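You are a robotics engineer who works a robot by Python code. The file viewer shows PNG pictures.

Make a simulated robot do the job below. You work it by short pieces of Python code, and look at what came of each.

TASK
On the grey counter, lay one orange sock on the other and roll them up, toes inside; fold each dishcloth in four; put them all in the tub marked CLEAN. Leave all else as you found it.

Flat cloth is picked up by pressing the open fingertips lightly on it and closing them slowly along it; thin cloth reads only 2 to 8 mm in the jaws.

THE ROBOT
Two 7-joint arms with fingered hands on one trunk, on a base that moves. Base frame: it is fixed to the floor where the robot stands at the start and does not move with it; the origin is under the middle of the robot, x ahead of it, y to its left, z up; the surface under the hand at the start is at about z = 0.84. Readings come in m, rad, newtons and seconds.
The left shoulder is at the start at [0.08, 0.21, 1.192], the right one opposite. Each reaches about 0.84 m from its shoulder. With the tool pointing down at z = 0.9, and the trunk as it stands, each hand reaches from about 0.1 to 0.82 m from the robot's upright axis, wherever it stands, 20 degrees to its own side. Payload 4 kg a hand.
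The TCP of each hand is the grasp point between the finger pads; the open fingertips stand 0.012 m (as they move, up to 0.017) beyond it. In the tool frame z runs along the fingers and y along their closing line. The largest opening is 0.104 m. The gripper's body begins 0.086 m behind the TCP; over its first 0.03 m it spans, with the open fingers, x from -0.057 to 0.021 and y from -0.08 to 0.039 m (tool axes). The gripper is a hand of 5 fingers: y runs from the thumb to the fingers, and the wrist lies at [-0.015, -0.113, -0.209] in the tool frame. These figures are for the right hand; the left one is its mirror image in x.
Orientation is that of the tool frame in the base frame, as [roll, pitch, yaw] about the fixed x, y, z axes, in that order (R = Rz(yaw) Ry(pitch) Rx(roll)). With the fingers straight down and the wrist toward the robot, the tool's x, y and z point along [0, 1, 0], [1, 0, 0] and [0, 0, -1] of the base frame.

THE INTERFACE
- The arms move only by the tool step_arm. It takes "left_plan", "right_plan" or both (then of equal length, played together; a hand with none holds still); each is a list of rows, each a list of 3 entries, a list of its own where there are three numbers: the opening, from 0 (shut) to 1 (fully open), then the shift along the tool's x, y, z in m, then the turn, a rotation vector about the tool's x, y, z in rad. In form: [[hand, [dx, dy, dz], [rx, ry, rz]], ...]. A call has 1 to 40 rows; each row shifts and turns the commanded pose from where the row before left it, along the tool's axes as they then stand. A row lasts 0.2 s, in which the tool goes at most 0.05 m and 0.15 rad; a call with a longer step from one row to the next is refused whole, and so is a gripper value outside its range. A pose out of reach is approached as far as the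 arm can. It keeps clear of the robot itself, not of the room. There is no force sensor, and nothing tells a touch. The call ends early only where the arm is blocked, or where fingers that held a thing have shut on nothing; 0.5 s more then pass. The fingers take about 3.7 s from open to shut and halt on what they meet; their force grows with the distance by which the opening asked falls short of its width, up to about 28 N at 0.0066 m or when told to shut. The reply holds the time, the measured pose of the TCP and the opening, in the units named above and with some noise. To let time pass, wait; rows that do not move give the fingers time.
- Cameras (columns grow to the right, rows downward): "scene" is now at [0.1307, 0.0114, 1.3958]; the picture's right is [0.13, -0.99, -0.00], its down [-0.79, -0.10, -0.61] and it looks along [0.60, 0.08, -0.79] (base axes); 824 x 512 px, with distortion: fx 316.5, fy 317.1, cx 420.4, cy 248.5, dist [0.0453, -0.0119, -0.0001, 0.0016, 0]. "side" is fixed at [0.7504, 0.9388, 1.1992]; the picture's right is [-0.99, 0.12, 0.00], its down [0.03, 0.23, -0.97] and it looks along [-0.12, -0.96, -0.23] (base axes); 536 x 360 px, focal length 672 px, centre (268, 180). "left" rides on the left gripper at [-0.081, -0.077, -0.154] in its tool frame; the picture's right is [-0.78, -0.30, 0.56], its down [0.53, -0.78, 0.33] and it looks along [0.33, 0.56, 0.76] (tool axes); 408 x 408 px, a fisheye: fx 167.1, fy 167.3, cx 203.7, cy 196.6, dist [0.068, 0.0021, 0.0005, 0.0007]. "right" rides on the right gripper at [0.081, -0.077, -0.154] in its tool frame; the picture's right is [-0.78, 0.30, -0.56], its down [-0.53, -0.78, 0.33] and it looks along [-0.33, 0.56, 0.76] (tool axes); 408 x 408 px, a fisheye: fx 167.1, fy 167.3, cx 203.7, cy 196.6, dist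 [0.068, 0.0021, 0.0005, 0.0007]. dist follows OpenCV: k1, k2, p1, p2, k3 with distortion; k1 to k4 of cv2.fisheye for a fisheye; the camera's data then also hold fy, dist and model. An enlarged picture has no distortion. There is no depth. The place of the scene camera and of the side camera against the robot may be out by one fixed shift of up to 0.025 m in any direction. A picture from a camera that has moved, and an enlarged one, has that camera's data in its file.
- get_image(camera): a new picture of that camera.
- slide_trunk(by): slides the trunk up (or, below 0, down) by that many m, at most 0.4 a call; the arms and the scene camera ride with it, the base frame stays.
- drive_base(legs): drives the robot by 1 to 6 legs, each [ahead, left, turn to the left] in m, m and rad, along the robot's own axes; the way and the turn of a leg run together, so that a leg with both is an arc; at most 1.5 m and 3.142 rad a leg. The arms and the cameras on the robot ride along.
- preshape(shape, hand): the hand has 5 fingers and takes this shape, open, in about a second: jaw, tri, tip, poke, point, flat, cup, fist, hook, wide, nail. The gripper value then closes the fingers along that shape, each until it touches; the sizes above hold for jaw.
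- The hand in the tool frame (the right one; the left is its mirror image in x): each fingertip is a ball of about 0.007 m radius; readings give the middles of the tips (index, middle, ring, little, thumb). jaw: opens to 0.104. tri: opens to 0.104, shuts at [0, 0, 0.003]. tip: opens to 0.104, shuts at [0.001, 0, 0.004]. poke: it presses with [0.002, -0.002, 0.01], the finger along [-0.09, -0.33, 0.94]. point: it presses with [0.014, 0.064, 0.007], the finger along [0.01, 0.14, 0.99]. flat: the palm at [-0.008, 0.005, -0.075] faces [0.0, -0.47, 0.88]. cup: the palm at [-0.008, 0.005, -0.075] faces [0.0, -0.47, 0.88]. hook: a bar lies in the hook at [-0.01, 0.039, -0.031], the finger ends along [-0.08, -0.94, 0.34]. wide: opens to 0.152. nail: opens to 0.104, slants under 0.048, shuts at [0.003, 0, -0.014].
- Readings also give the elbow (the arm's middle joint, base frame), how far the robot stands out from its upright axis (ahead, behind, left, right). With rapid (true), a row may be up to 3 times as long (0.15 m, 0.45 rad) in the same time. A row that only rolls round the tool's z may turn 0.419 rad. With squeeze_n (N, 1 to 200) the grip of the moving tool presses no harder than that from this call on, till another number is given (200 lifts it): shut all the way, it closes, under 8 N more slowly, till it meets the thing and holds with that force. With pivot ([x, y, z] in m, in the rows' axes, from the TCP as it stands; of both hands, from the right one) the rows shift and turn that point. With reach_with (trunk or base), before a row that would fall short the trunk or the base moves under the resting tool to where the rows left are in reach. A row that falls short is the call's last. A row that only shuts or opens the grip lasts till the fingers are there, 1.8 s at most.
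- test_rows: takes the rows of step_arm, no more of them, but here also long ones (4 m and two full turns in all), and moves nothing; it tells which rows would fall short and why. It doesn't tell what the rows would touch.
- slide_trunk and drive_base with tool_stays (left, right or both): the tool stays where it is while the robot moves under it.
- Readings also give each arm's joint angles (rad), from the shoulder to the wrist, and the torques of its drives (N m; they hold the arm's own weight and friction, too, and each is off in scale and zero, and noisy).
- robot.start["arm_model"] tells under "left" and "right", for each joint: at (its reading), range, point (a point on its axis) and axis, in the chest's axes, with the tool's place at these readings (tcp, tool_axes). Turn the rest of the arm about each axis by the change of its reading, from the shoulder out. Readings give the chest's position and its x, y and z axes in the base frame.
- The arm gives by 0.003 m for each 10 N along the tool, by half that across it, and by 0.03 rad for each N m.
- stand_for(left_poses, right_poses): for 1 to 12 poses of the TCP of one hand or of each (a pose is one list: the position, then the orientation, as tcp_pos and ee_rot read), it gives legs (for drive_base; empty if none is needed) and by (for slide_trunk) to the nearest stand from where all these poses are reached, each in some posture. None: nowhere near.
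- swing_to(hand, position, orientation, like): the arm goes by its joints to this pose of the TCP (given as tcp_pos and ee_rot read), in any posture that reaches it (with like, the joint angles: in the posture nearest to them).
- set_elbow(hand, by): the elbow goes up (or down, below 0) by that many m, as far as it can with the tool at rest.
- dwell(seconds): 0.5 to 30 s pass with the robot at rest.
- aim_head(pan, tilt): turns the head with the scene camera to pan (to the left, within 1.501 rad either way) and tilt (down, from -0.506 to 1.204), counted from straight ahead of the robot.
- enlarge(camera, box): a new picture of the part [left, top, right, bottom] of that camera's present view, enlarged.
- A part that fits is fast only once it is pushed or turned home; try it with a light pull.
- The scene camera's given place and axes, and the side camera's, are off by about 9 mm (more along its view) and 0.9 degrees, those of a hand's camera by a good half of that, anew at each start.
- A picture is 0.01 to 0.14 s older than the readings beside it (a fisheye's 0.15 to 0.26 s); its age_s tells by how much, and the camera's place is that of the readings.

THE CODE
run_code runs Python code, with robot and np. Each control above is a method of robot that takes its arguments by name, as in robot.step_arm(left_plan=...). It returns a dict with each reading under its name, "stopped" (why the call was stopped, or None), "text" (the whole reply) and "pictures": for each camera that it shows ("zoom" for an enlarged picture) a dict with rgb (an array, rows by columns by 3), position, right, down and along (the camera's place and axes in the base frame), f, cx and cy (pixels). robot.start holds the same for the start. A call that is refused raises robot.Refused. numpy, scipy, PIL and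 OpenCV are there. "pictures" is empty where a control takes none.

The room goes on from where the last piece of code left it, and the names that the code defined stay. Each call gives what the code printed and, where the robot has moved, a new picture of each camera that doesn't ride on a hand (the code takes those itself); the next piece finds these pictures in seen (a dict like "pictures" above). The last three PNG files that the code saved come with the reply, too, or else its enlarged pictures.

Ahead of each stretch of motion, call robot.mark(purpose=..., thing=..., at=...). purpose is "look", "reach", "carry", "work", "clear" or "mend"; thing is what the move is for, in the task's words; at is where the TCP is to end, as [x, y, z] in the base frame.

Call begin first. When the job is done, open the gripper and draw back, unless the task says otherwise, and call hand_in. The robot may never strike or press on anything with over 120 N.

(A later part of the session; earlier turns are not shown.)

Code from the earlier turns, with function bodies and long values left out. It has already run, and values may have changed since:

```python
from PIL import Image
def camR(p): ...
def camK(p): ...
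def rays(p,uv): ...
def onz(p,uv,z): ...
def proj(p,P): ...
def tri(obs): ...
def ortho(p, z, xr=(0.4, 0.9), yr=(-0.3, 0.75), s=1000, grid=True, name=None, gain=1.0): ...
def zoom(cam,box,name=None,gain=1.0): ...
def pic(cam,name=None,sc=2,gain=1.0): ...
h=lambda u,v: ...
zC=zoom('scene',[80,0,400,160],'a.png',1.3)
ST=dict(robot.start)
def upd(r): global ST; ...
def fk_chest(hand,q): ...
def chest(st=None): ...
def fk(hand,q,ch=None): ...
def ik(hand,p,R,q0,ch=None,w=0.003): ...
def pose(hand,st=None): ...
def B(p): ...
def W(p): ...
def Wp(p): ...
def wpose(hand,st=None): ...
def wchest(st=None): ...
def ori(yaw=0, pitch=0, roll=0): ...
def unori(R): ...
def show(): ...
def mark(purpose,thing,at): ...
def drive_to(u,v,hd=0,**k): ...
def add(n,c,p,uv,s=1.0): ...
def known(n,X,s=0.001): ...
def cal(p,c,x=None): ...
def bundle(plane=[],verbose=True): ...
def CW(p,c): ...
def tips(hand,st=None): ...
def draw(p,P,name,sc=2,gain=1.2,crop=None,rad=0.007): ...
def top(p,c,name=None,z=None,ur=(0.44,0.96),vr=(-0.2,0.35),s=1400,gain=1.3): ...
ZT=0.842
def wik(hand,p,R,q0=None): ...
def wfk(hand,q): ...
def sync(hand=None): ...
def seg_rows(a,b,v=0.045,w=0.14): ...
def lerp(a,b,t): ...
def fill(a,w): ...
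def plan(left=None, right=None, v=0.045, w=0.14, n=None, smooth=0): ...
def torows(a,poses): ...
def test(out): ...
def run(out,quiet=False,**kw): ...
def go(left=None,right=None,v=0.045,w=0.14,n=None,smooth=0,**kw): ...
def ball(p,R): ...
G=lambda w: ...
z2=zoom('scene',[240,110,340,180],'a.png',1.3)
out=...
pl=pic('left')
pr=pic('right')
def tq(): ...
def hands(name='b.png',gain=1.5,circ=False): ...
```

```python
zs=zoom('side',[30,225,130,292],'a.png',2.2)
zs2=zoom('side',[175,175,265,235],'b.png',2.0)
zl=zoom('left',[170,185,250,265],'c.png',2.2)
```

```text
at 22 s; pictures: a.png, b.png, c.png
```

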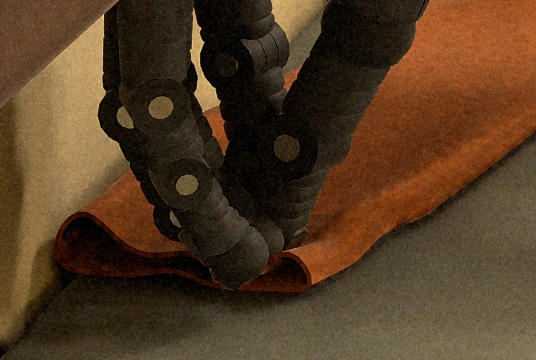

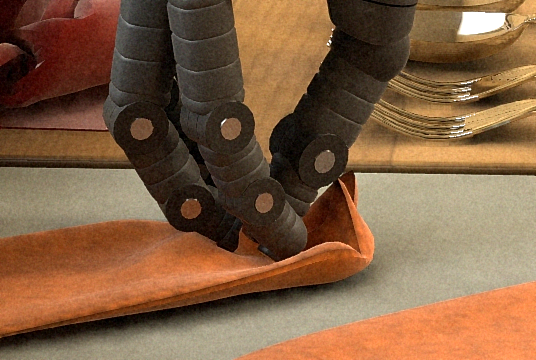

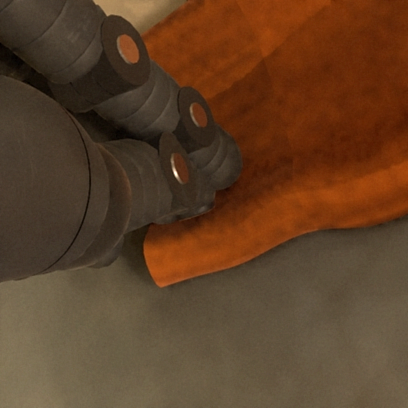

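```python
mark('mend','orange sock',[0.835,0.205,0.852])
r=go(left=[([0.861,0.205,0.8525],None,None),([0.822,0.207,0.8525],ori(-5,-2),None),([0.828,0.203,0.872],ori(-5,0),G(.045))],right=[(None,None,None),([0.672,-0.052,0.856],None,None),(None,None,None)],n=[1,4,3])
r=go(left=[(None,None,G(.045))],n=[3])
zs=zoom('side',[20,170,280,330],'a.png',1.6)
pl,pr=hands()
top(pl,'left','c.png',ur=(0.6,0.95),vr=(-0.1,0.3),s=2000,gain=1.8);
```

```text
STOPPED stopped in row 2 (left hand): the held thing left the tool; the commanded pose is now the measured one
left at [0.8572 0.2048 0.8546] [-4.9 -7.  -0.3] err mm [ 29.2   1.8 -17.4] rot 0.123 w 0.0 q [ 0.35  0.83 -1.15  1.02  0.31 -0.8   0.66]
time_s: 23.0
left_tcp_pos: [0.8778, 0.0788, 0.8546]
left_ee_rot: [3.019, 0.005, 1.34]
left_gripper_width: 0.0
left_shape: jaw
left_fingertips: [[-0.0077, 0.0039, 0.0047], [0.0076, 0.0035, 0.0055], [0.0269, -0.0004, 0.0011], [0.042, 0.0016, -0.0119], [-0.0002, 0.0024, 0.0014]]
left_joint angles: [0.351, 0.834, -1.152, 1.018, 0.311, -0.805, 0.658]
left_joint torques: [-0.04, 11.85, 3.04, 4.52, -0.23, 0.53, 0.03]
left_elbow: [0.522, 0.328, 1.064]
right_tcp_pos: [0.6841, -0.153, 0.8529]
right_ee_rot: [3.14, 0.002, 1.862]
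right_gripper_width: 0.001
right_shape: jaw
right_fingertips: [[0.0062, 0.001
right at [ 0.699  -0.0525  0.8529] [25.  -0.1 -0.1] err mm [27.  -0.5 -3.1] rot 0.003 w 0.001 q [ 1.01  0.55 -1.42  1.6   0.53 -1.03  0.02]
time_s: 23.0
left_tcp_pos: [0.8778, 0.0788, 0.8546]
left_ee_rot: [3.019, 0.005, 1.34]
left_gripper_width: 0.0
left_shape: jaw
left_fingertips: [[-0.0077, 0.0039, 0.0047], [0.0076, 0.0035, 0.0055], [0.0269, -0.0004, 0.0011], [0.042, 0.0016, -0.0119], [-0.0002, 0.0024, 0.0014]]
left_joint angles: [0.351, 0.834, -1.152, 1.018, 0.311, -0.805, 0.658]
left_joint torques: [-0.04, 11.85, 3.04, 4.52, -0.23, 0.53, 0.03]
left_elbow: [0.522, 0.328, 1.064]
right_tcp_pos: [0.6841, -0.153, 0.8529]
right_ee_rot: [3.14, 0.002, 1.862]
right_gripper_width: 0.001
right_shape: jaw
right_fingertips: [[0.0062, 0.001
left at [0.8575 0.2053 0.8536] [-4.9 -6.9 -0.3] err mm [ 0.3  0.5 -1. ] rot 0.002 w 0.033 q [ 0.35  0.84 -1.15  1.01  0.31 -0.8   0.66]
at 25 s; pictures: scene, side, a.png, b.png, c.png
```

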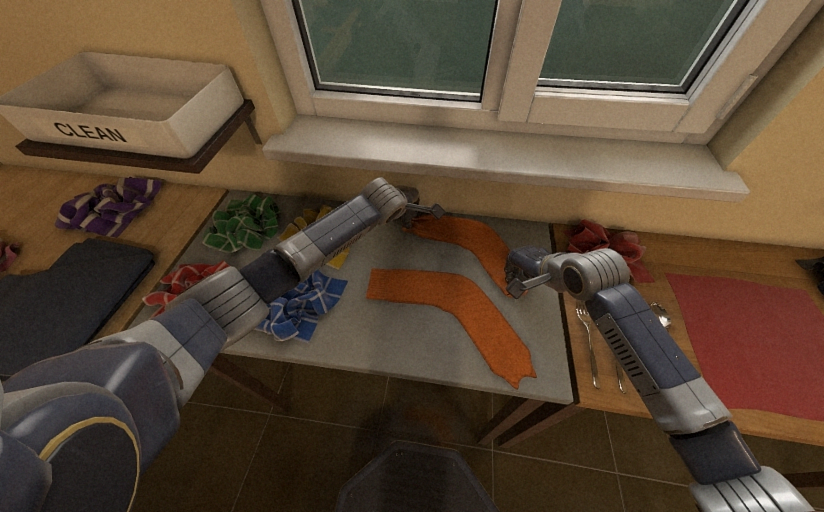

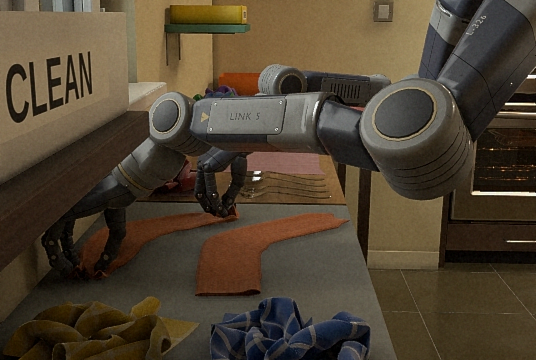

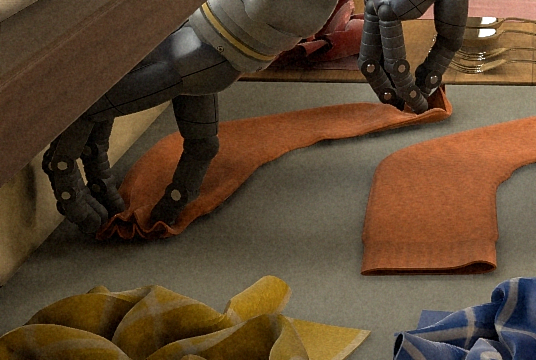

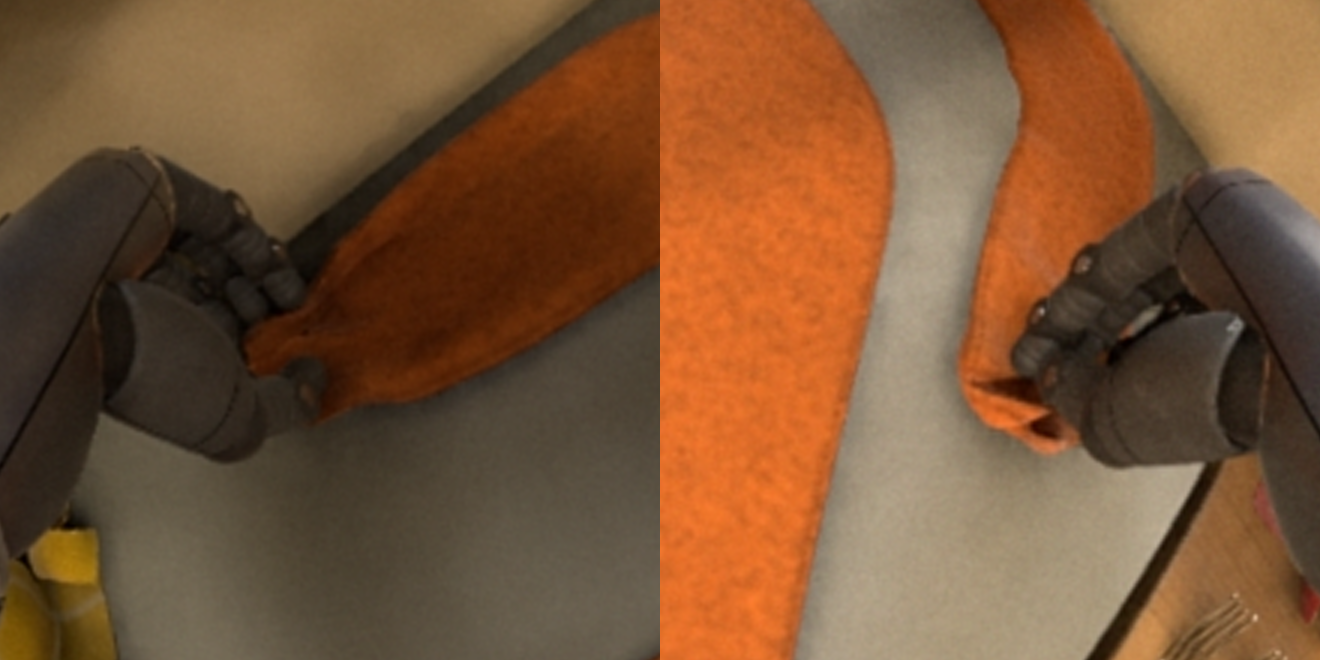

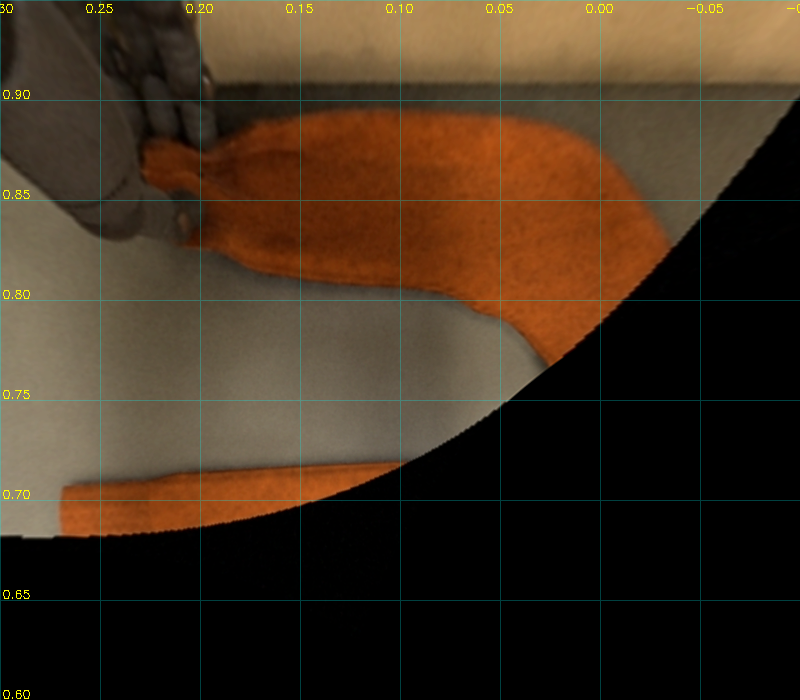

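```python
print(ST['left_fingertips'],ST['left_gripper_width'],ST['right_fingertips'],ST['right_gripper_width'])
r=go(left=[([0.855,0.205,0.852],ori(-5,-3),G(.035)),(None,None,0),(None,None,0)],n=[1,6,1])
print(ST['left_fingertips'],ST['left_gripper_width'],ST['right_fingertips'],ST['right_gripper_width'])
zs=zoom('side',[30,225,130,292],'a.png',2.2)
zs2=zoom('side',[175,175,265,235],'b.png',2.0)
hands('c.png');
```

```text
[[-0.0059, 0.0195, 0.0039], [0.0107, 0.0236, 0.0032], [0.0283, 0.0211, 0.0006], [0.0424, 0.0237, -0.0117], [-0.0007, -0.0144, 0.0014]] 0.033 [[0.0062, 0.0017, 0.0026], [-0.0122, 0.0089, 0.0039], [-0.0271, 0.0032, 0.0012], [-0.042, 0.0038, -0.0121], [-0.0014, 0.0023, -0.0014]] 0.001
left at [0.8559 0.2051 0.8527] [-4.9 -3.2 -0.1] err mm [0.9 0.1 0.7] rot 0.004 w 0.0061 q [ 0.32  0.87 -1.14  0.97  0.4  -0.85  0.61]
[[-0.0019, 0.0125, 0.0043], [0.012, 0.0105, 0.0026], [0.0277, 0.0067, 0.0008], [0.0424, 0.0084, -0.0117], [0.0, -0.0022, -0.0006]] 0.0061 [[0.0062, 0.0017, 0.0026], [-0.0122, 0.0089, 0.0039], [-0.0271, 0.0032, 0.0012], [-0.042, 0.0038, -0.0121], [-0.0014, 0.0023, -0.0014]] 0.001
at 28 s; pictures: scene, side, a.png, b.png, c.png
```

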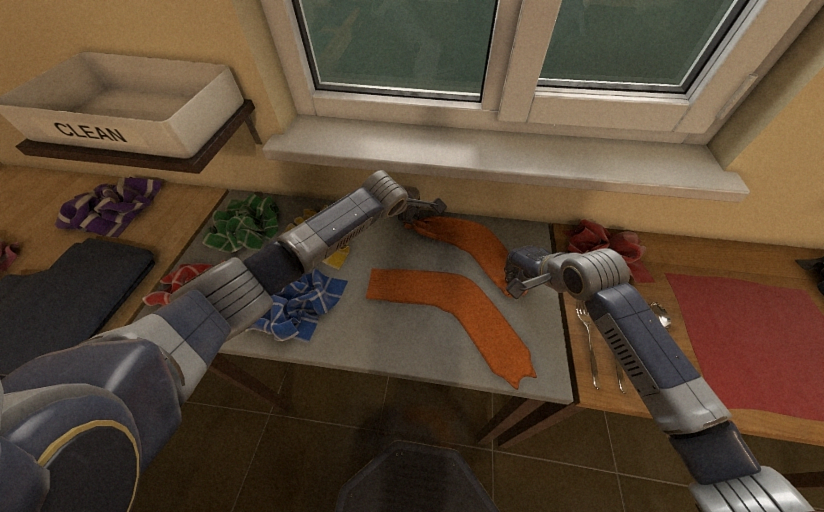

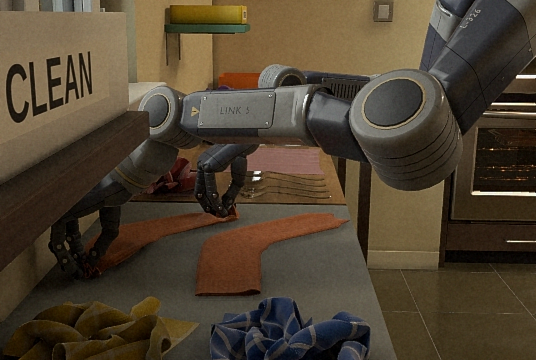

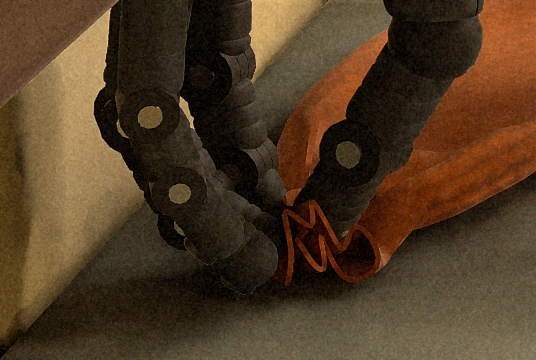

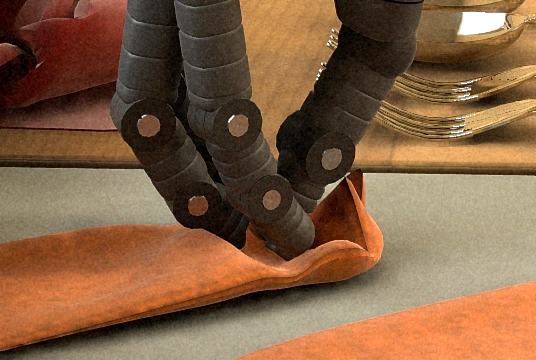

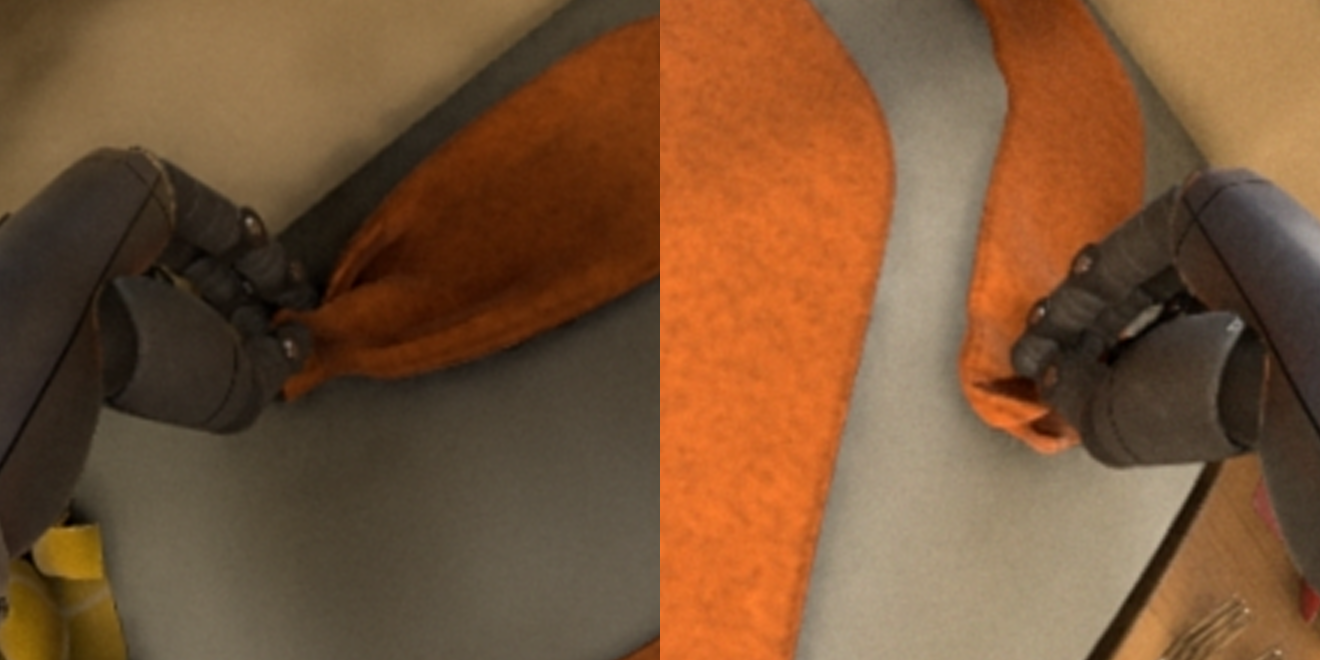

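```python
mark('carry','orange sock',[0.667,0.239,0.86])
r=go(left=[([0.84,0.207,0.872],None,None),([0.795,0.212,0.925],ori(-3,0),None)],right=[([0.69,-0.05,0.872],None,None),([0.655,-0.047,0.925],ori(28,0),None)],n=[2,4])
zs=zoom('side',[20,140,350,330],'a.png',1.6)
hands('c.png');
```

```text
left at [0.7951 0.2126 0.9244] [-3.2 -0.1  0.1] err mm [ 0.1  0.6 -0.6] rot 0.004 w 0.0018 q [ 0.48  0.86 -1.16  1.38  0.39 -1.22  0.65]
right at [ 0.6529 -0.0463  0.9255] [27.9 -0.3 -0.1] err mm [-2.1  0.7  0.5] rot 0.006 w 0.0008 q [ 1.11  0.56 -1.43  1.9   0.57 -1.27  0.04]
at 31 s; pictures: scene, side, a.png, c.png
```

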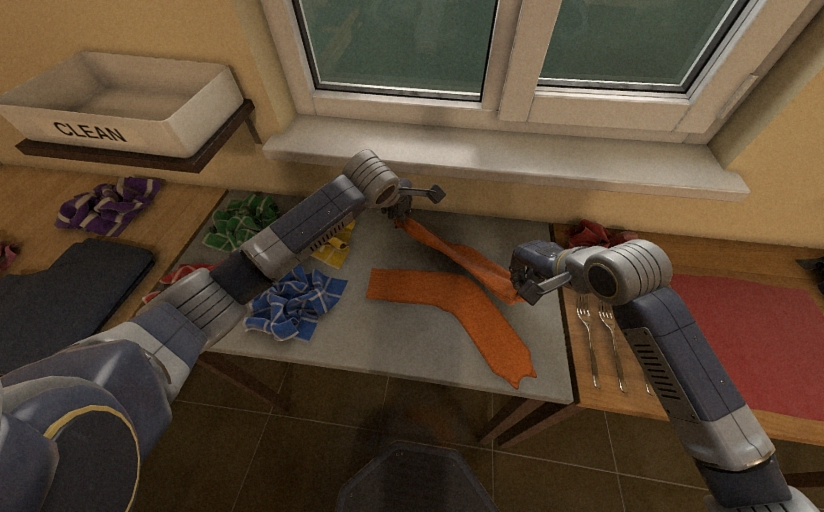

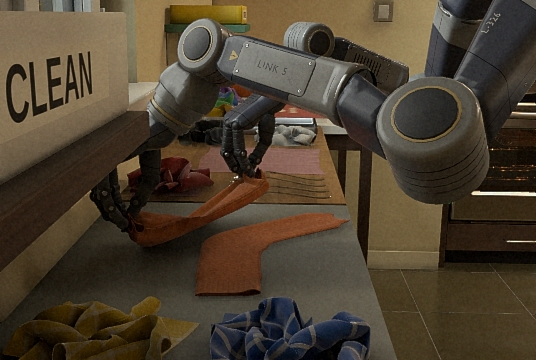

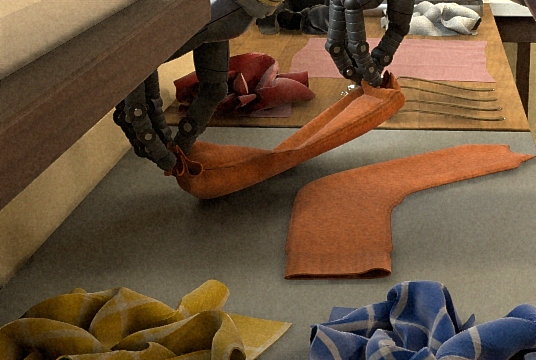

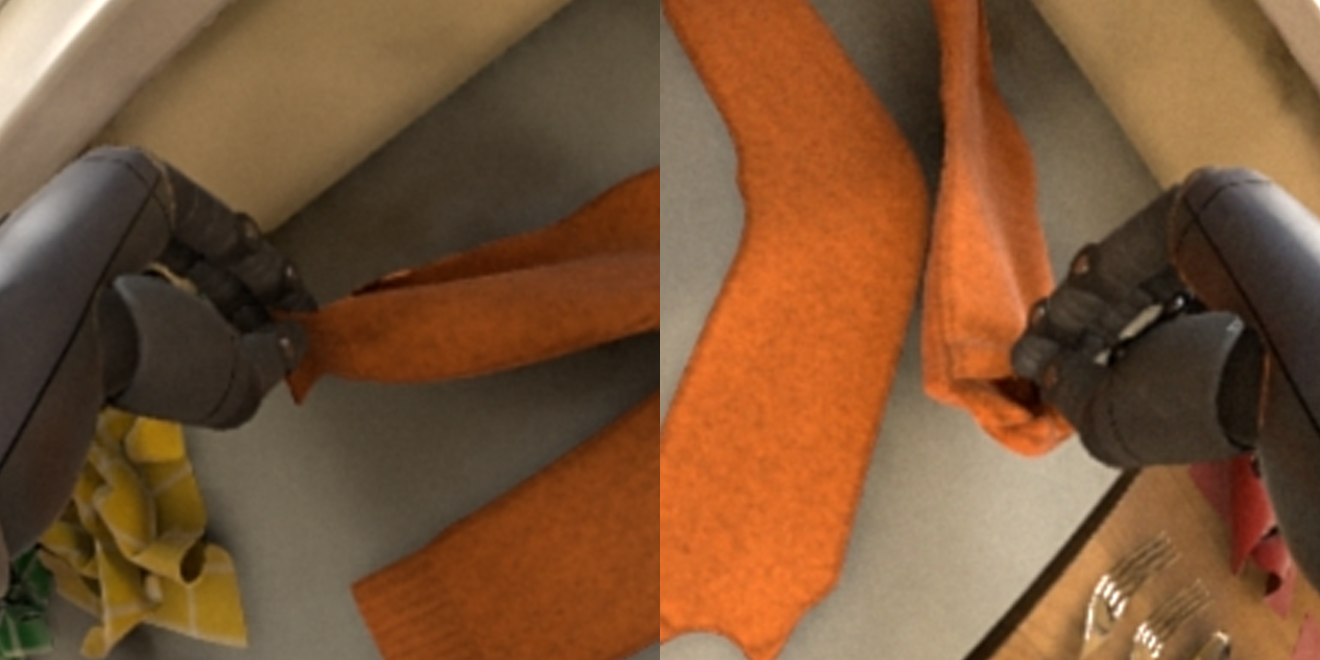

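```python
za=zoom('scene',[370,190,560,330],'a.png',1.5)
zs=zoom('side',[100,160,290,280],'b.png',1.8)
pl=pic('left','c.png',2,1.4)
```

```text
at 31 s; pictures: a.png, b.png, c.png
```

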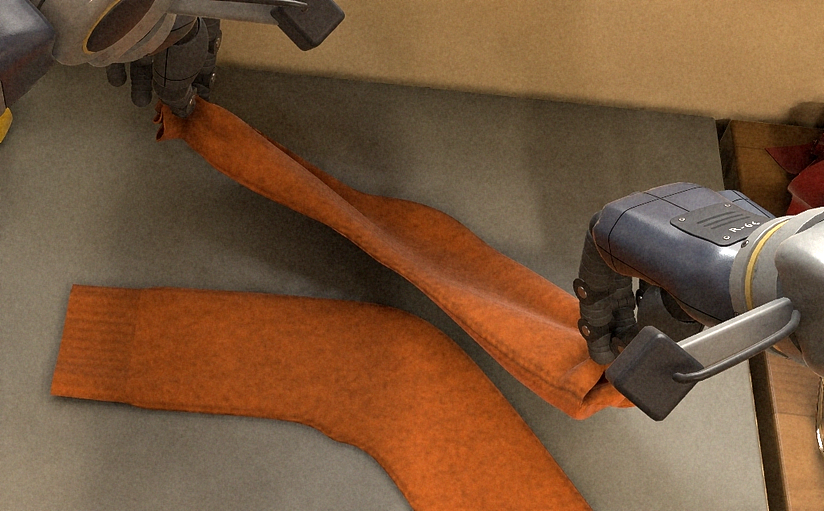

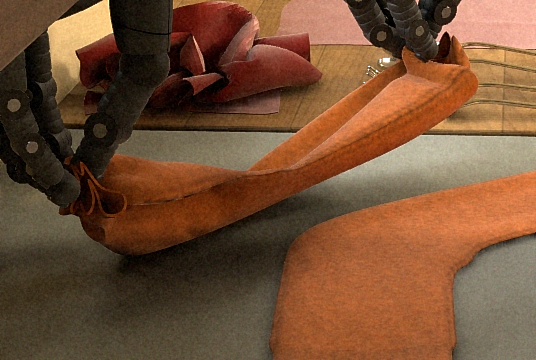

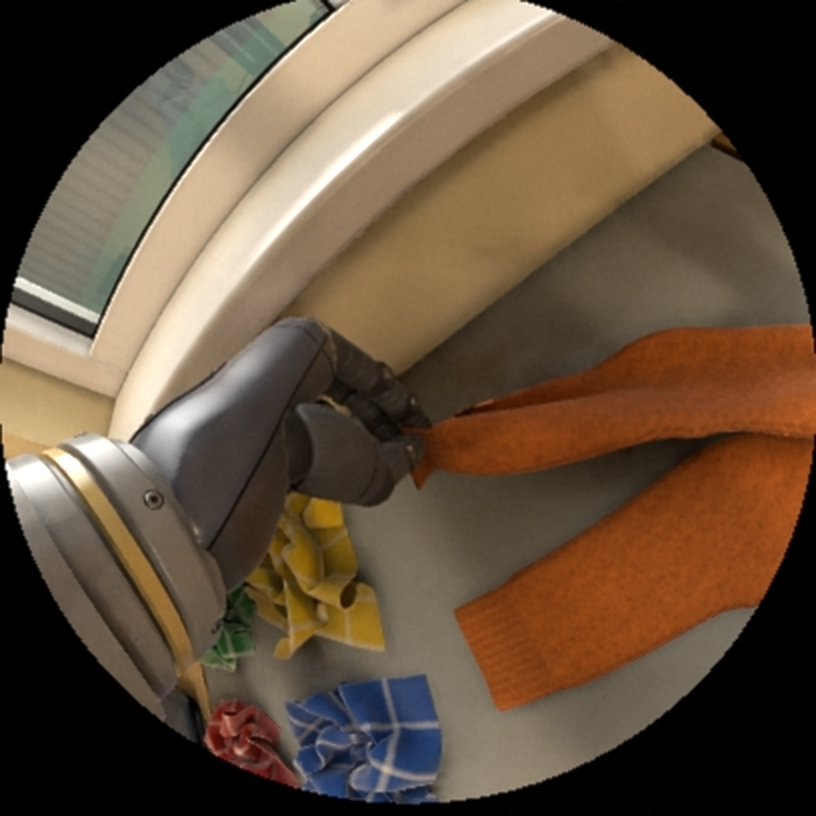

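```python
r=go(left=[([0.75,0.22,0.94],ori(-2,0),None),([0.70,0.232,0.92],ori(0,0),None),([0.672,0.238,0.885],ori(0,0),None)],
     right=[([0.613,-0.047,0.94],ori(31,0),None),([0.565,-0.046,0.92],ori(34,0),None),([0.538,-0.045,0.885],ori(35,0),None)],n=[3,3,3],smooth=1)
za=zoom('scene',[350,230,570,400],'a.png',1.5)
zs=zoom('side',[150,160,380,320],'b.png',1.8)
hands('c.png');
```

```text
left at [0.6723 0.2384 0.8846] [-0.2  0.1 -0.2] err mm [ 0.3  0.4 -0.4] rot 0.005 w 0.0018 q [ 0.96  0.47 -1.48  1.8   0.11 -1.29  0.63]
right at [ 0.5359 -0.0447  0.8855] [34.8 -0.   0.1] err mm [-2.1  0.3  0.5] rot 0.004 w 0.0008 q [ 1.67  0.78 -2.2   2.15  0.53 -0.97  0.14]
at 33 s; pictures: scene, side, a.png, b.png, c.png
```

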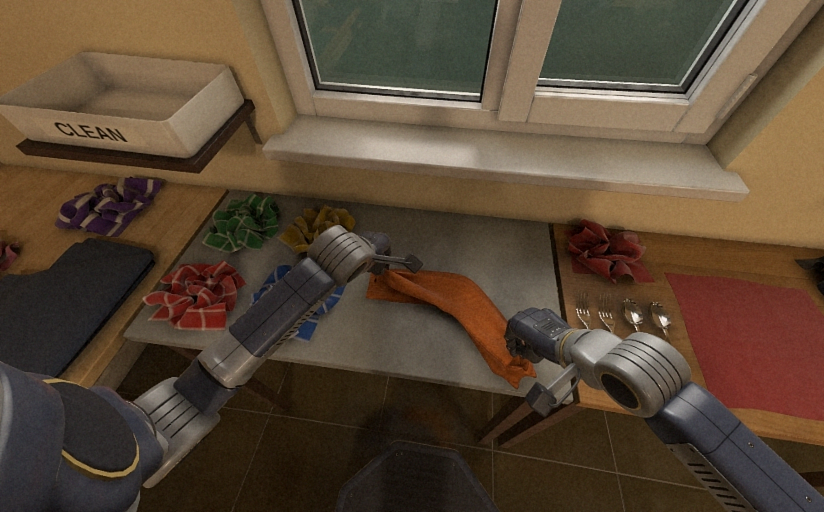

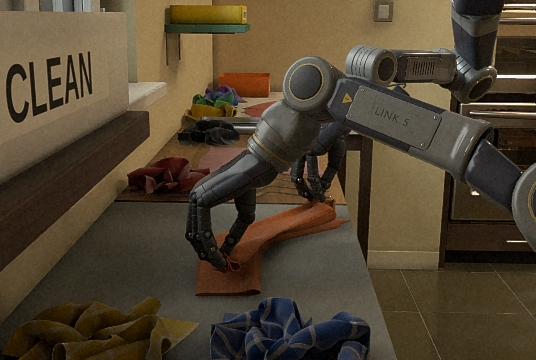

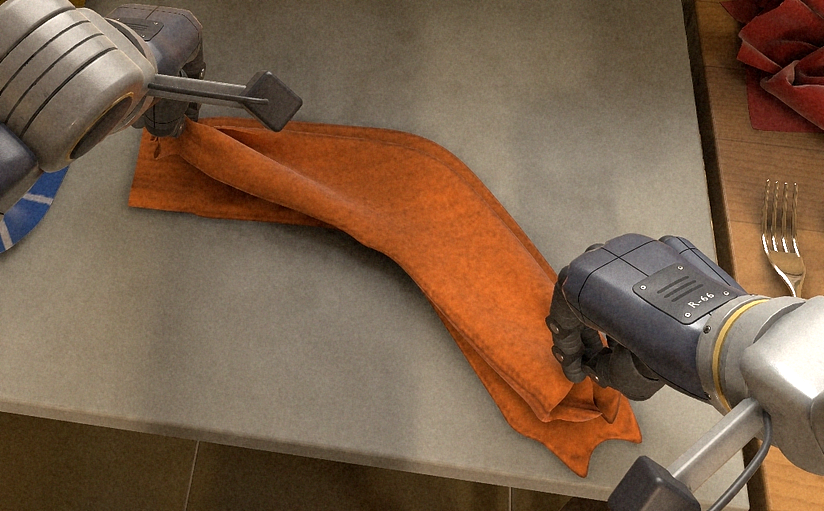

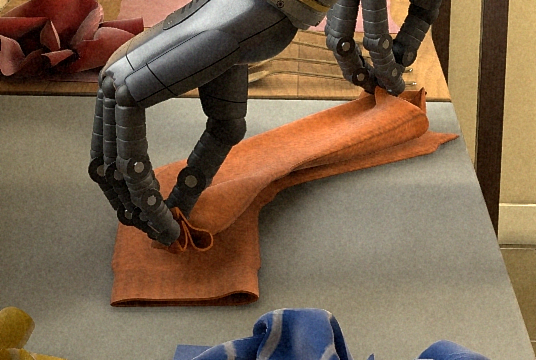

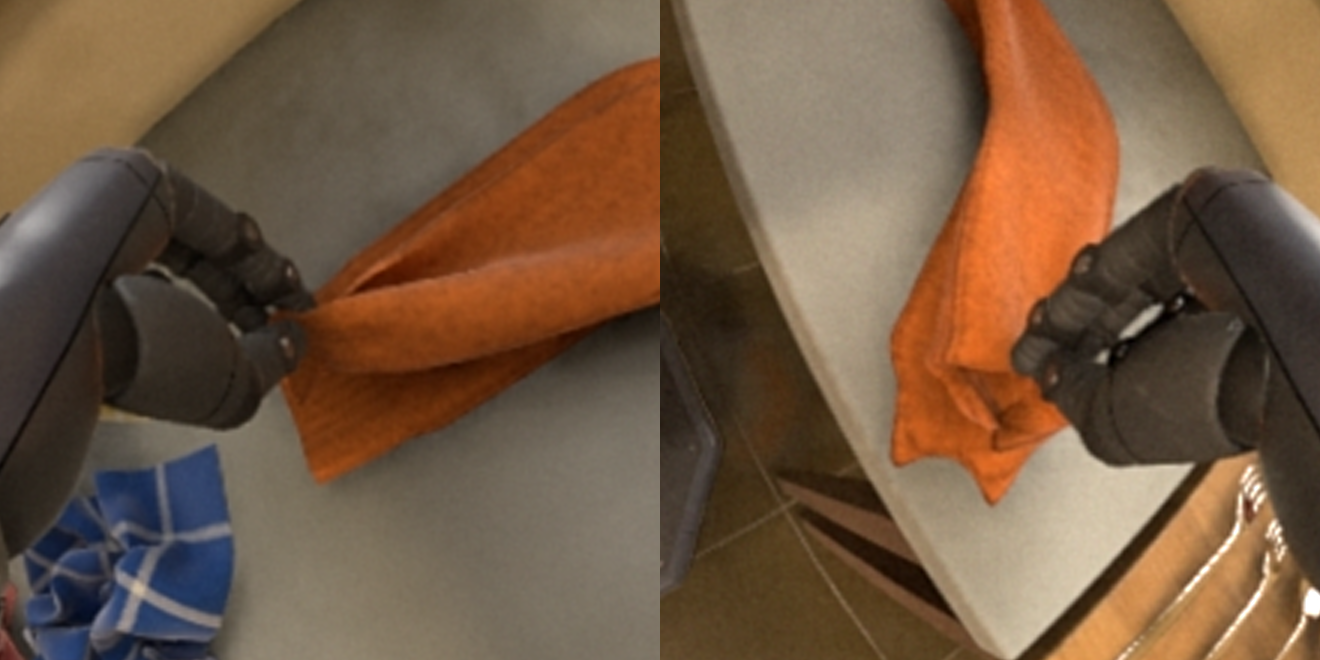

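```python
r=go(left=[([0.668,0.243,0.862],None,None),(None,None,G(.06))],right=[([0.534,-0.046,0.861],None,None),(None,None,G(.04))],n=[3,10])
mark('clear','orange sock',[0.66,0.27,0.96])
r=go(left=[([0.668,0.245,0.89],None,None),([0.64,0.29,0.98],None,None)],right=[([0.534,-0.046,0.885],None,None),([0.52,-0.065,0.92],ori(35,-10),None)],n=[2,3])
za=zoom('scene',[350,230,570,400],'a.png',1.5)
zs=zoom('side',[150,160,380,320],'b.png',1.8)
hands('c.png');
```

```text
left at [0.6679 0.2436 0.8614] [-0.1  0.2 -0.2] err mm [-0.1  0.6 -0.6] rot 0.006 w 0.0594 q [ 1.06  0.42 -1.55  1.77  0.08 -1.22  0.61]
right at [ 0.5317 -0.046   0.8609] [34.8 -0.   0.1] err mm [-2.3  0.  -0.1] rot 0.004 w 0.0397 q [ 1.64  0.84 -2.28  2.09  0.47 -0.85  0.23]
left at [0.6407 0.2905 0.9793] [-0.1  0.2 -0.2] err mm [ 0.7  0.5 -0.7] rot 0.006 w 0.0595 q [ 1.08  0.6  -1.35  2.09  0.34 -1.56  0.53]
right at [ 0.5177 -0.0652  0.9202] [34.8 -9.8 -0.1] err mm [-2.3 -0.2  0.2] rot 0.006 w 0.0398 q [ 1.73  1.17 -2.36  2.27  0.41 -0.54  0.43]
at 40 s; pictures: scene, side, a.png, b.png, c.png
```

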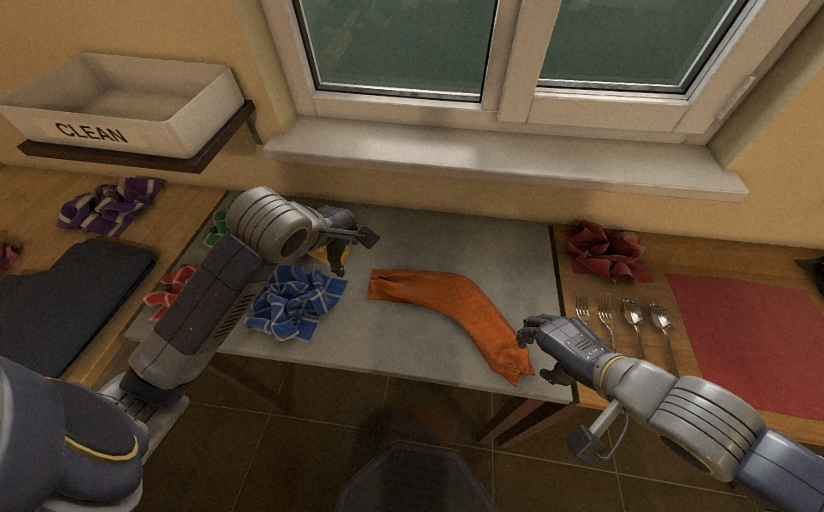

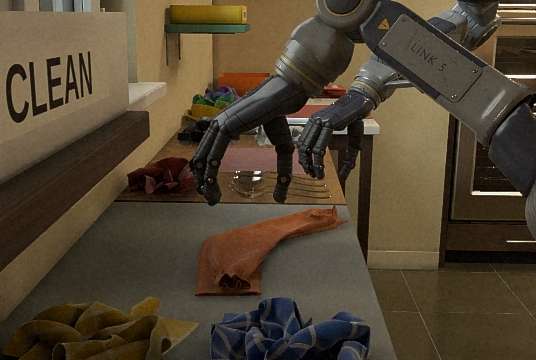

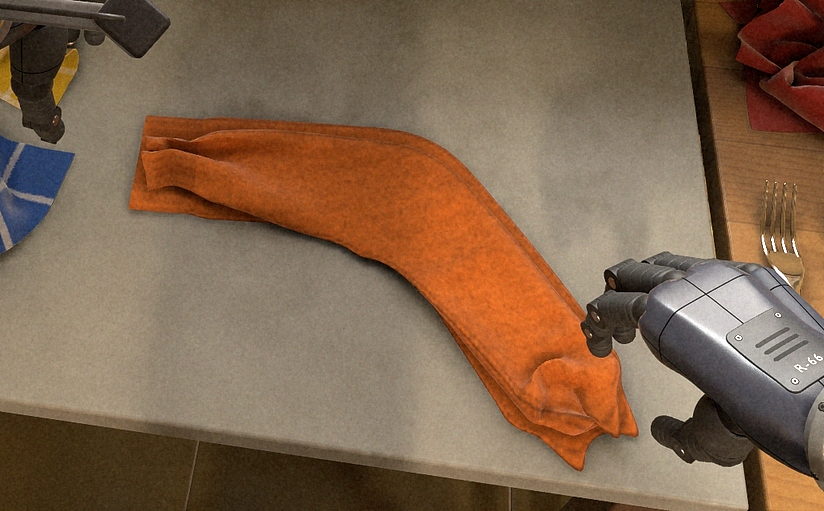

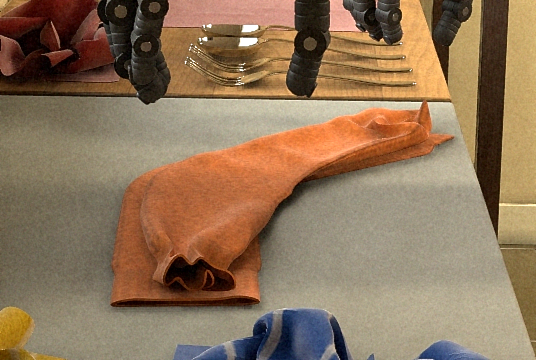

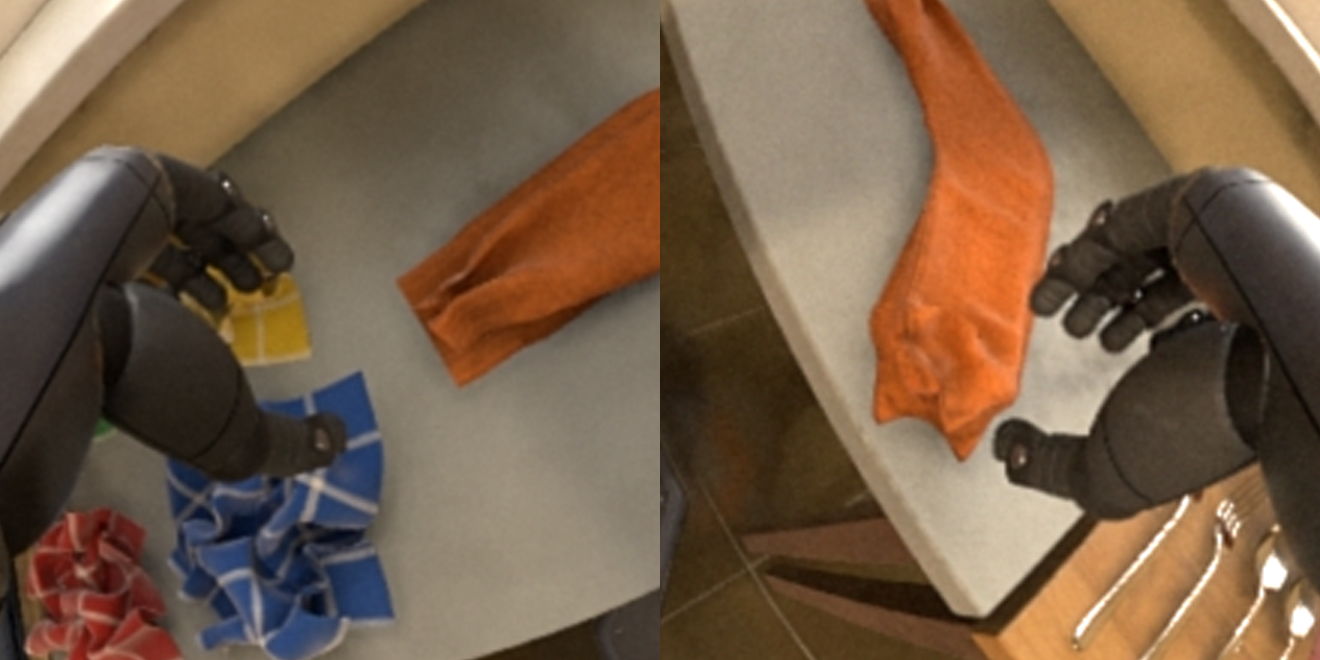

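```python
top(za,'scene','a.png',z=ZT+0.006,ur=(0.44,0.76),vr=(-0.16,0.30),s=2400);
def chain(hand,ps,ch,q0,w=0.01):
    q=np.array(q0);res=[]
    for p,R in ps:
        q,e=ik(hand,np.array(p,float),R,q,ch,w=0.002); res.append((q,e))
    return res
steps=[([0.51,-0.06,0.853],35),([0.57,-0.02,0.855],35),([0.65,0.04,0.86],60),([0.67,0.12,0.86],90),([0.67,0.19,0.86],90)]
for bu,bv,cz in[(0.19,0.10,1.27),(0.12,0.10,1.27),(0.12,0.10,1.34),(0.15,0.16,1.34),(0.15,0.22,1.34)]:
    ch=(np.array([bu,bv,cz]),np.eye(3)); print('--',bu,bv,cz)
    for p,y in steps:
        d=np.array([np.cos(np.radians(y)),np.sin(np.radians(y)),0])
        res=chain('right',[(p,ori(y,-25)),(p+d*0.03+[0,0,.03],ori(y,20)),(p+d*0.07+[0,0,.02],ori(y,60))],ch,[1.2,0.6,-1.6,1.8,0.6,-1,0])
        print(y,res[0][0].round(2),round(res[0][1],3),res[2][0].round(2),round(res[2][1],3))
```

```text
-- 0.19 0.1 1.27
35 [ 1.86  1.05 -2.56  1.95  0.66 -0.01 -0.05] 0.023 [ 0.29  1.19 -1.77  1.17  1.42 -1.63  0.34] 0.0
35 [ 1.86  0.79 -2.48  1.9   0.38 -0.18  0.1 ] 0.0 [ 0.03  1.19 -1.6   0.76  1.39 -1.67  0.16] 0.0
60 [ 1.28  0.36 -1.55  1.54  1.3  -0.89 -1.16] 0.0 [-0.54  1.25 -1.28  0.04  1.09 -1.61 -0.44] 0.01
90 [ 0.46  0.65 -1.06  1.05  1.65 -1.14 -1.5 ] 0.0 [-0.77  1.26 -1.35  0.04  1.06 -1.53 -0.72] 0.02
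90 [ 0.25  0.68 -1.02  0.99  1.66 -1.01 -1.44] 0.0 [-0.85  1.29 -1.37  0.04  1.11 -1.5  -0.66] 0.058
-- 0.12 0.1 1.27
35 [ 1.75  0.93 -2.42  1.85  0.63 -0.06 -0.  ] 0.0 [ 0.12  1.24 -1.75  0.78  1.49 -1.62  0.1 ] 0.0
35 [ 1.56  0.72 -2.18  1.74  0.66 -0.24 -0.07] 0.0 [-0.31  1.24 -1.48  0.04  1.37 -1.63 -0.24] 0.004
60 [ 0.83  0.53 -1.21  1.28  1.46 -0.83 -1.19] 0.0 [-0.48  1.29 -1.32  0.04  1.11 -1.54 -0.5 ] 0.056
90 [ 0.18  0.83 -0.82  0.63  1.73 -1.21 -1.67] 0.0 [-0.69  1.29 -1.35  0.04  1.04 -1.46 -0.8 ] 0.058
90 [-0.    0.87 -0.77  0.54  1.74 -1.11 -1.65] 0.0 [-0.77  1.31 -1.37  0.04  1.08 -1.42 -0.74] 0.094
-- 0.12 0.1 1.34
35 [ 1.86  0.74 -2.45  1.6   2.24 -0.14 -1.8 ] 0.001 [ 0.    1.05 -1.52  0.53  1.24 -1.56 -0.02] 0.0
35 [ 1.47  0.69 -2.24  1.5   0.6  -0.02 -0.01] 0.0 [-0.31  1.14 -1.5   0.04  1.38 -1.48 -0.23] 0.024
60 [ 0.7   0.46 -1.09  1.03  1.59 -0.79 -1.49] 0.0 [-0.48  1.18 -1.27  0.04  1.06 -1.4  -0.48] 0.073
90 [-0.02  0.9  -0.6   0.16  1.73 -1.23 -2.01] 0.0 [-0.69  1.18 -1.24  0.04  0.93 -1.32 -0.77] 0.076
90 [-0.21  0.95 -0.5   0.04  1.74 -1.12 -2.02] 0.004 [-0.77  1.21 -1.25  0.04  0.96 -1.29 -0.71] 0.111
-- 0.15 0.16 1.34
35 [ 1.86  0.92 -2.47  1.57  2.85 -0.27 -2.3 ] 0.006 [ 0.3   1.01 -1.62  0.85  1.17 -1.58  0.03] 0.0
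35 [ 1.86  0.66 -2.28  1.53  1.89 -0.29 -1.5 ] 0.0 [-0.09  1.09 -1.51  0.28  1.29 -1.52 -0.19] 0.0
60 [ 0.99  0.41 -1.17  1.12  1.54 -0.96 -1.56] 0.0 [-0.42  1.15 -1.22  0.04  0.98 -1.44 -0.54] 0.034
90 [ 0.28  0.74 -0.82  0.52  1.73 -1.27 -1.9 ] 0.0 [-0.65  1.15 -1.26  0.04  0.94 -1.37 -0.8 ] 0.031
90 [ 0.11  0.74 -0.79  0.5   1.76 -1.15 -1.85] 0.0 [-0.73  1.18 -1.3   0.04  1.   -1.35 -0.73] 0.064
-- 0.15 0.22 1.34
35 [ 1.86  0.99 -2.41  1.46  2.85 -0.45 -2.26] 0.005 [ 0.45  1.08 -1.79  0.9   1.27 -1.52 -0.04] 0.0
35 [ 1.86  0.73 -2.18  1.44  2.12 -0.44 -1.69] 0.0 [ 0.1   1.1  -1.64  0.42  1.33 -1.51 -0.22] 0.0
60 [ 1.04  0.46 -1.09  1.04  1.58 -1.09 -1.65] 0.0 [-0.32  1.13 -1.22  0.04  0.95 -1.44 -0.62] 0.018
90 [ 0.38  0.77 -0.81  0.46  1.71 -1.38 -1.98] 0.0 [-0.56  1.12 -1.23  0.04  0.88 -1.38 -0.86] 0.006
90 [ 0.26  0.74 -0.81  0.52  1.73 -1.26 -1.89] 0.0 [-0.66  1.15 -1.27  0.04  0.95 -1.37 -0.79] 0.036
at 40 s; pictures: a.png
```

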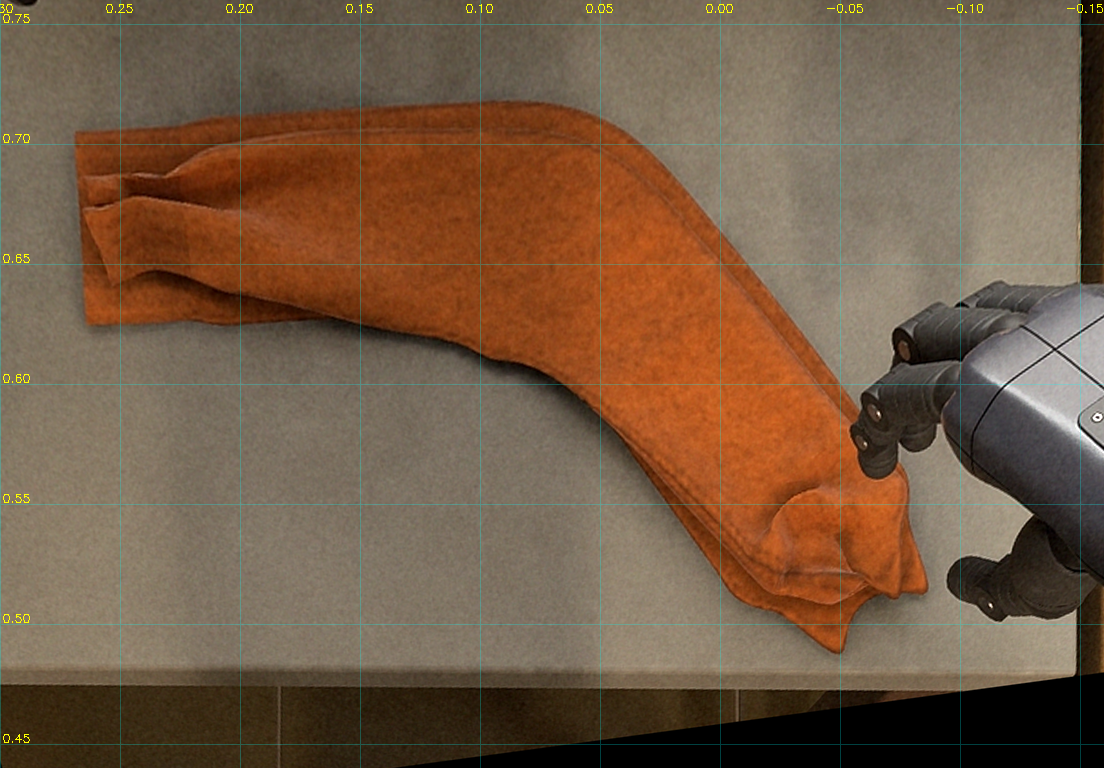

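```python
mark('work','orange socks',[0.532,-0.034,0.853])
r=go(right=[([0.532,-0.035,0.875],ori(37,-2),G(.05)),([0.5324,-0.0335,0.8525],None,None)],n=[3,3])
print(tips('right'))
zs0=zoom('side',[270,180,370,245],'a.png',1.8)
r=go(right=[([0.5324,-0.0335,0.852],ori(37,0),G(0.004)),(None,None,0)],n=[10,1],squeeze_n=12)
print(ST['right_fingertips'])
zs=zoom('side',[270,180,370,245],'b.png',1.8)
za=zoom('scene',[460,320,560,400],'c.png',1.5)
```

```text
right at [ 0.5299 -0.0332  0.8537] [36.7 -2.4 -0.1] err mm [-2.5  0.3  1.2] rot 0.009 w 0.0494 q [ 1.51  0.94 -2.34  2.07  0.35 -0.7   0.44]
[[ 0.5511 -0.01    0.8512]
 [ 0.5619 -0.0233  0.8522]
 [ 0.5729 -0.0359  0.8543]
 [ 0.5823 -0.0475  0.868 ]
 [ 0.5032 -0.0529  0.8494]]
right at [ 0.5307 -0.0327  0.8542] [37.2 -0.5  0.1] err mm [-1.7  0.8  2.2] rot 0.009 w 0.0118 q [ 1.46  0.95 -2.31  2.06  0.4  -0.75  0.44]
[[0.0062, 0.012, 0.0031], [-0.0105, 0.0119, 0.0028], [-0.0279, 0.0091, 0.0006], [-0.0428, 0.0093, -0.0122], [0.001, -0.0051, -0.0002]]
at 44 s; pictures: scene, side, a.png, b.png, c.png
```

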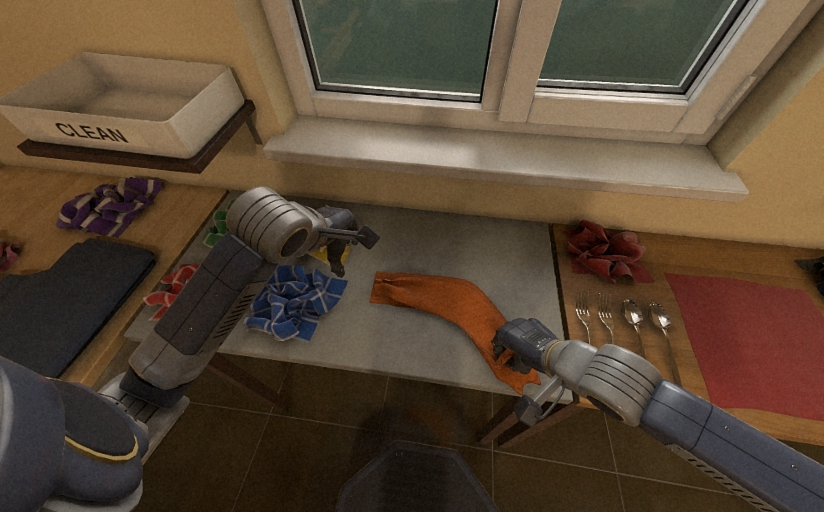

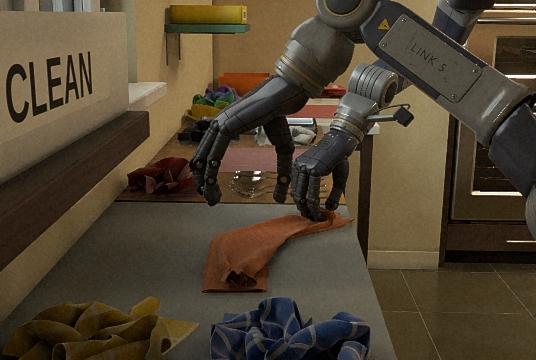

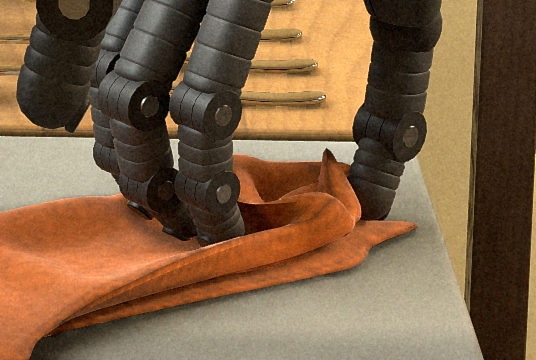

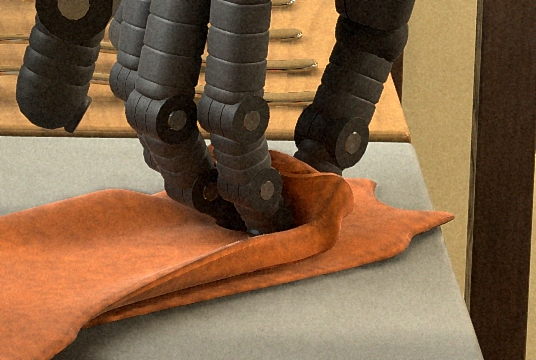

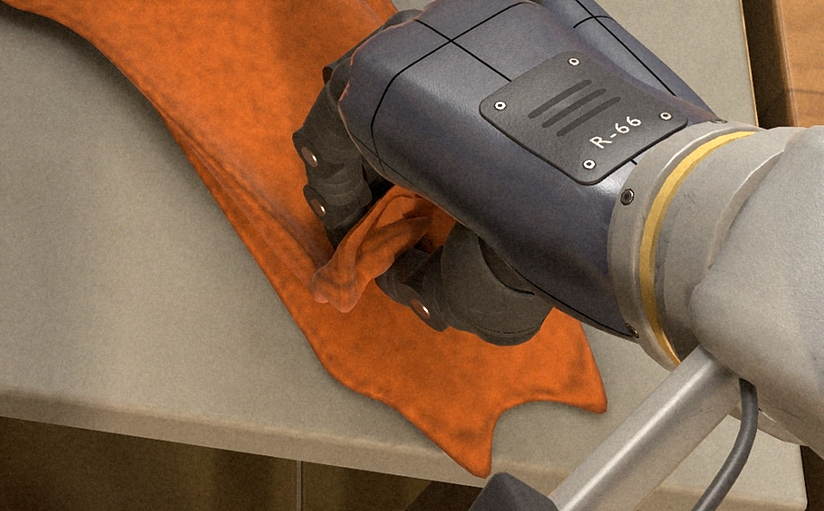

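```python
top(za,'scene','a.png',z=ZT+0.002,ur=(0.45,0.60),vr=(-0.13,0.05),s=4000);
def hd(y): return np.array([np.cos(np.radians(y)),np.sin(np.radians(y)),0])
def thumb_y(w): return -(w/2+0.008)
def tcp_for_thumb(pt,R,w,zt=0.003): return np.array(pt)-R@np.array([0,thumb_y(w),zt])
out=plan(right=[([0.52,-0.04,0.862],ori(37,-7),None),([0.50,-0.056,0.853],ori(37,-18),None),([0.53,-0.03,0.89],ori(37,20),None),([0.58,0.0,0.87],ori(37,50),None)])
print(test(out))
```

```text
right hand would fall short: row 3 (row 3: joint 1, 3 at its end (1 is at the shoulder); short by 0.013 m and 0.087 rad; another posture of the arm reaches the last pose; with reach_with the robot looks for a place from which the rows are in reach)
right fingertips at the last pose, as now bent (base frame): [[0.573, -0.076, 0.861], [0.582, -0.091, 0.86], [0.59, -0.106, 0.865], [0.606, -0.114, 0.871], [0.569, -0.084, 0.875]]
at 44 s; pictures: scene, side, a.png
```

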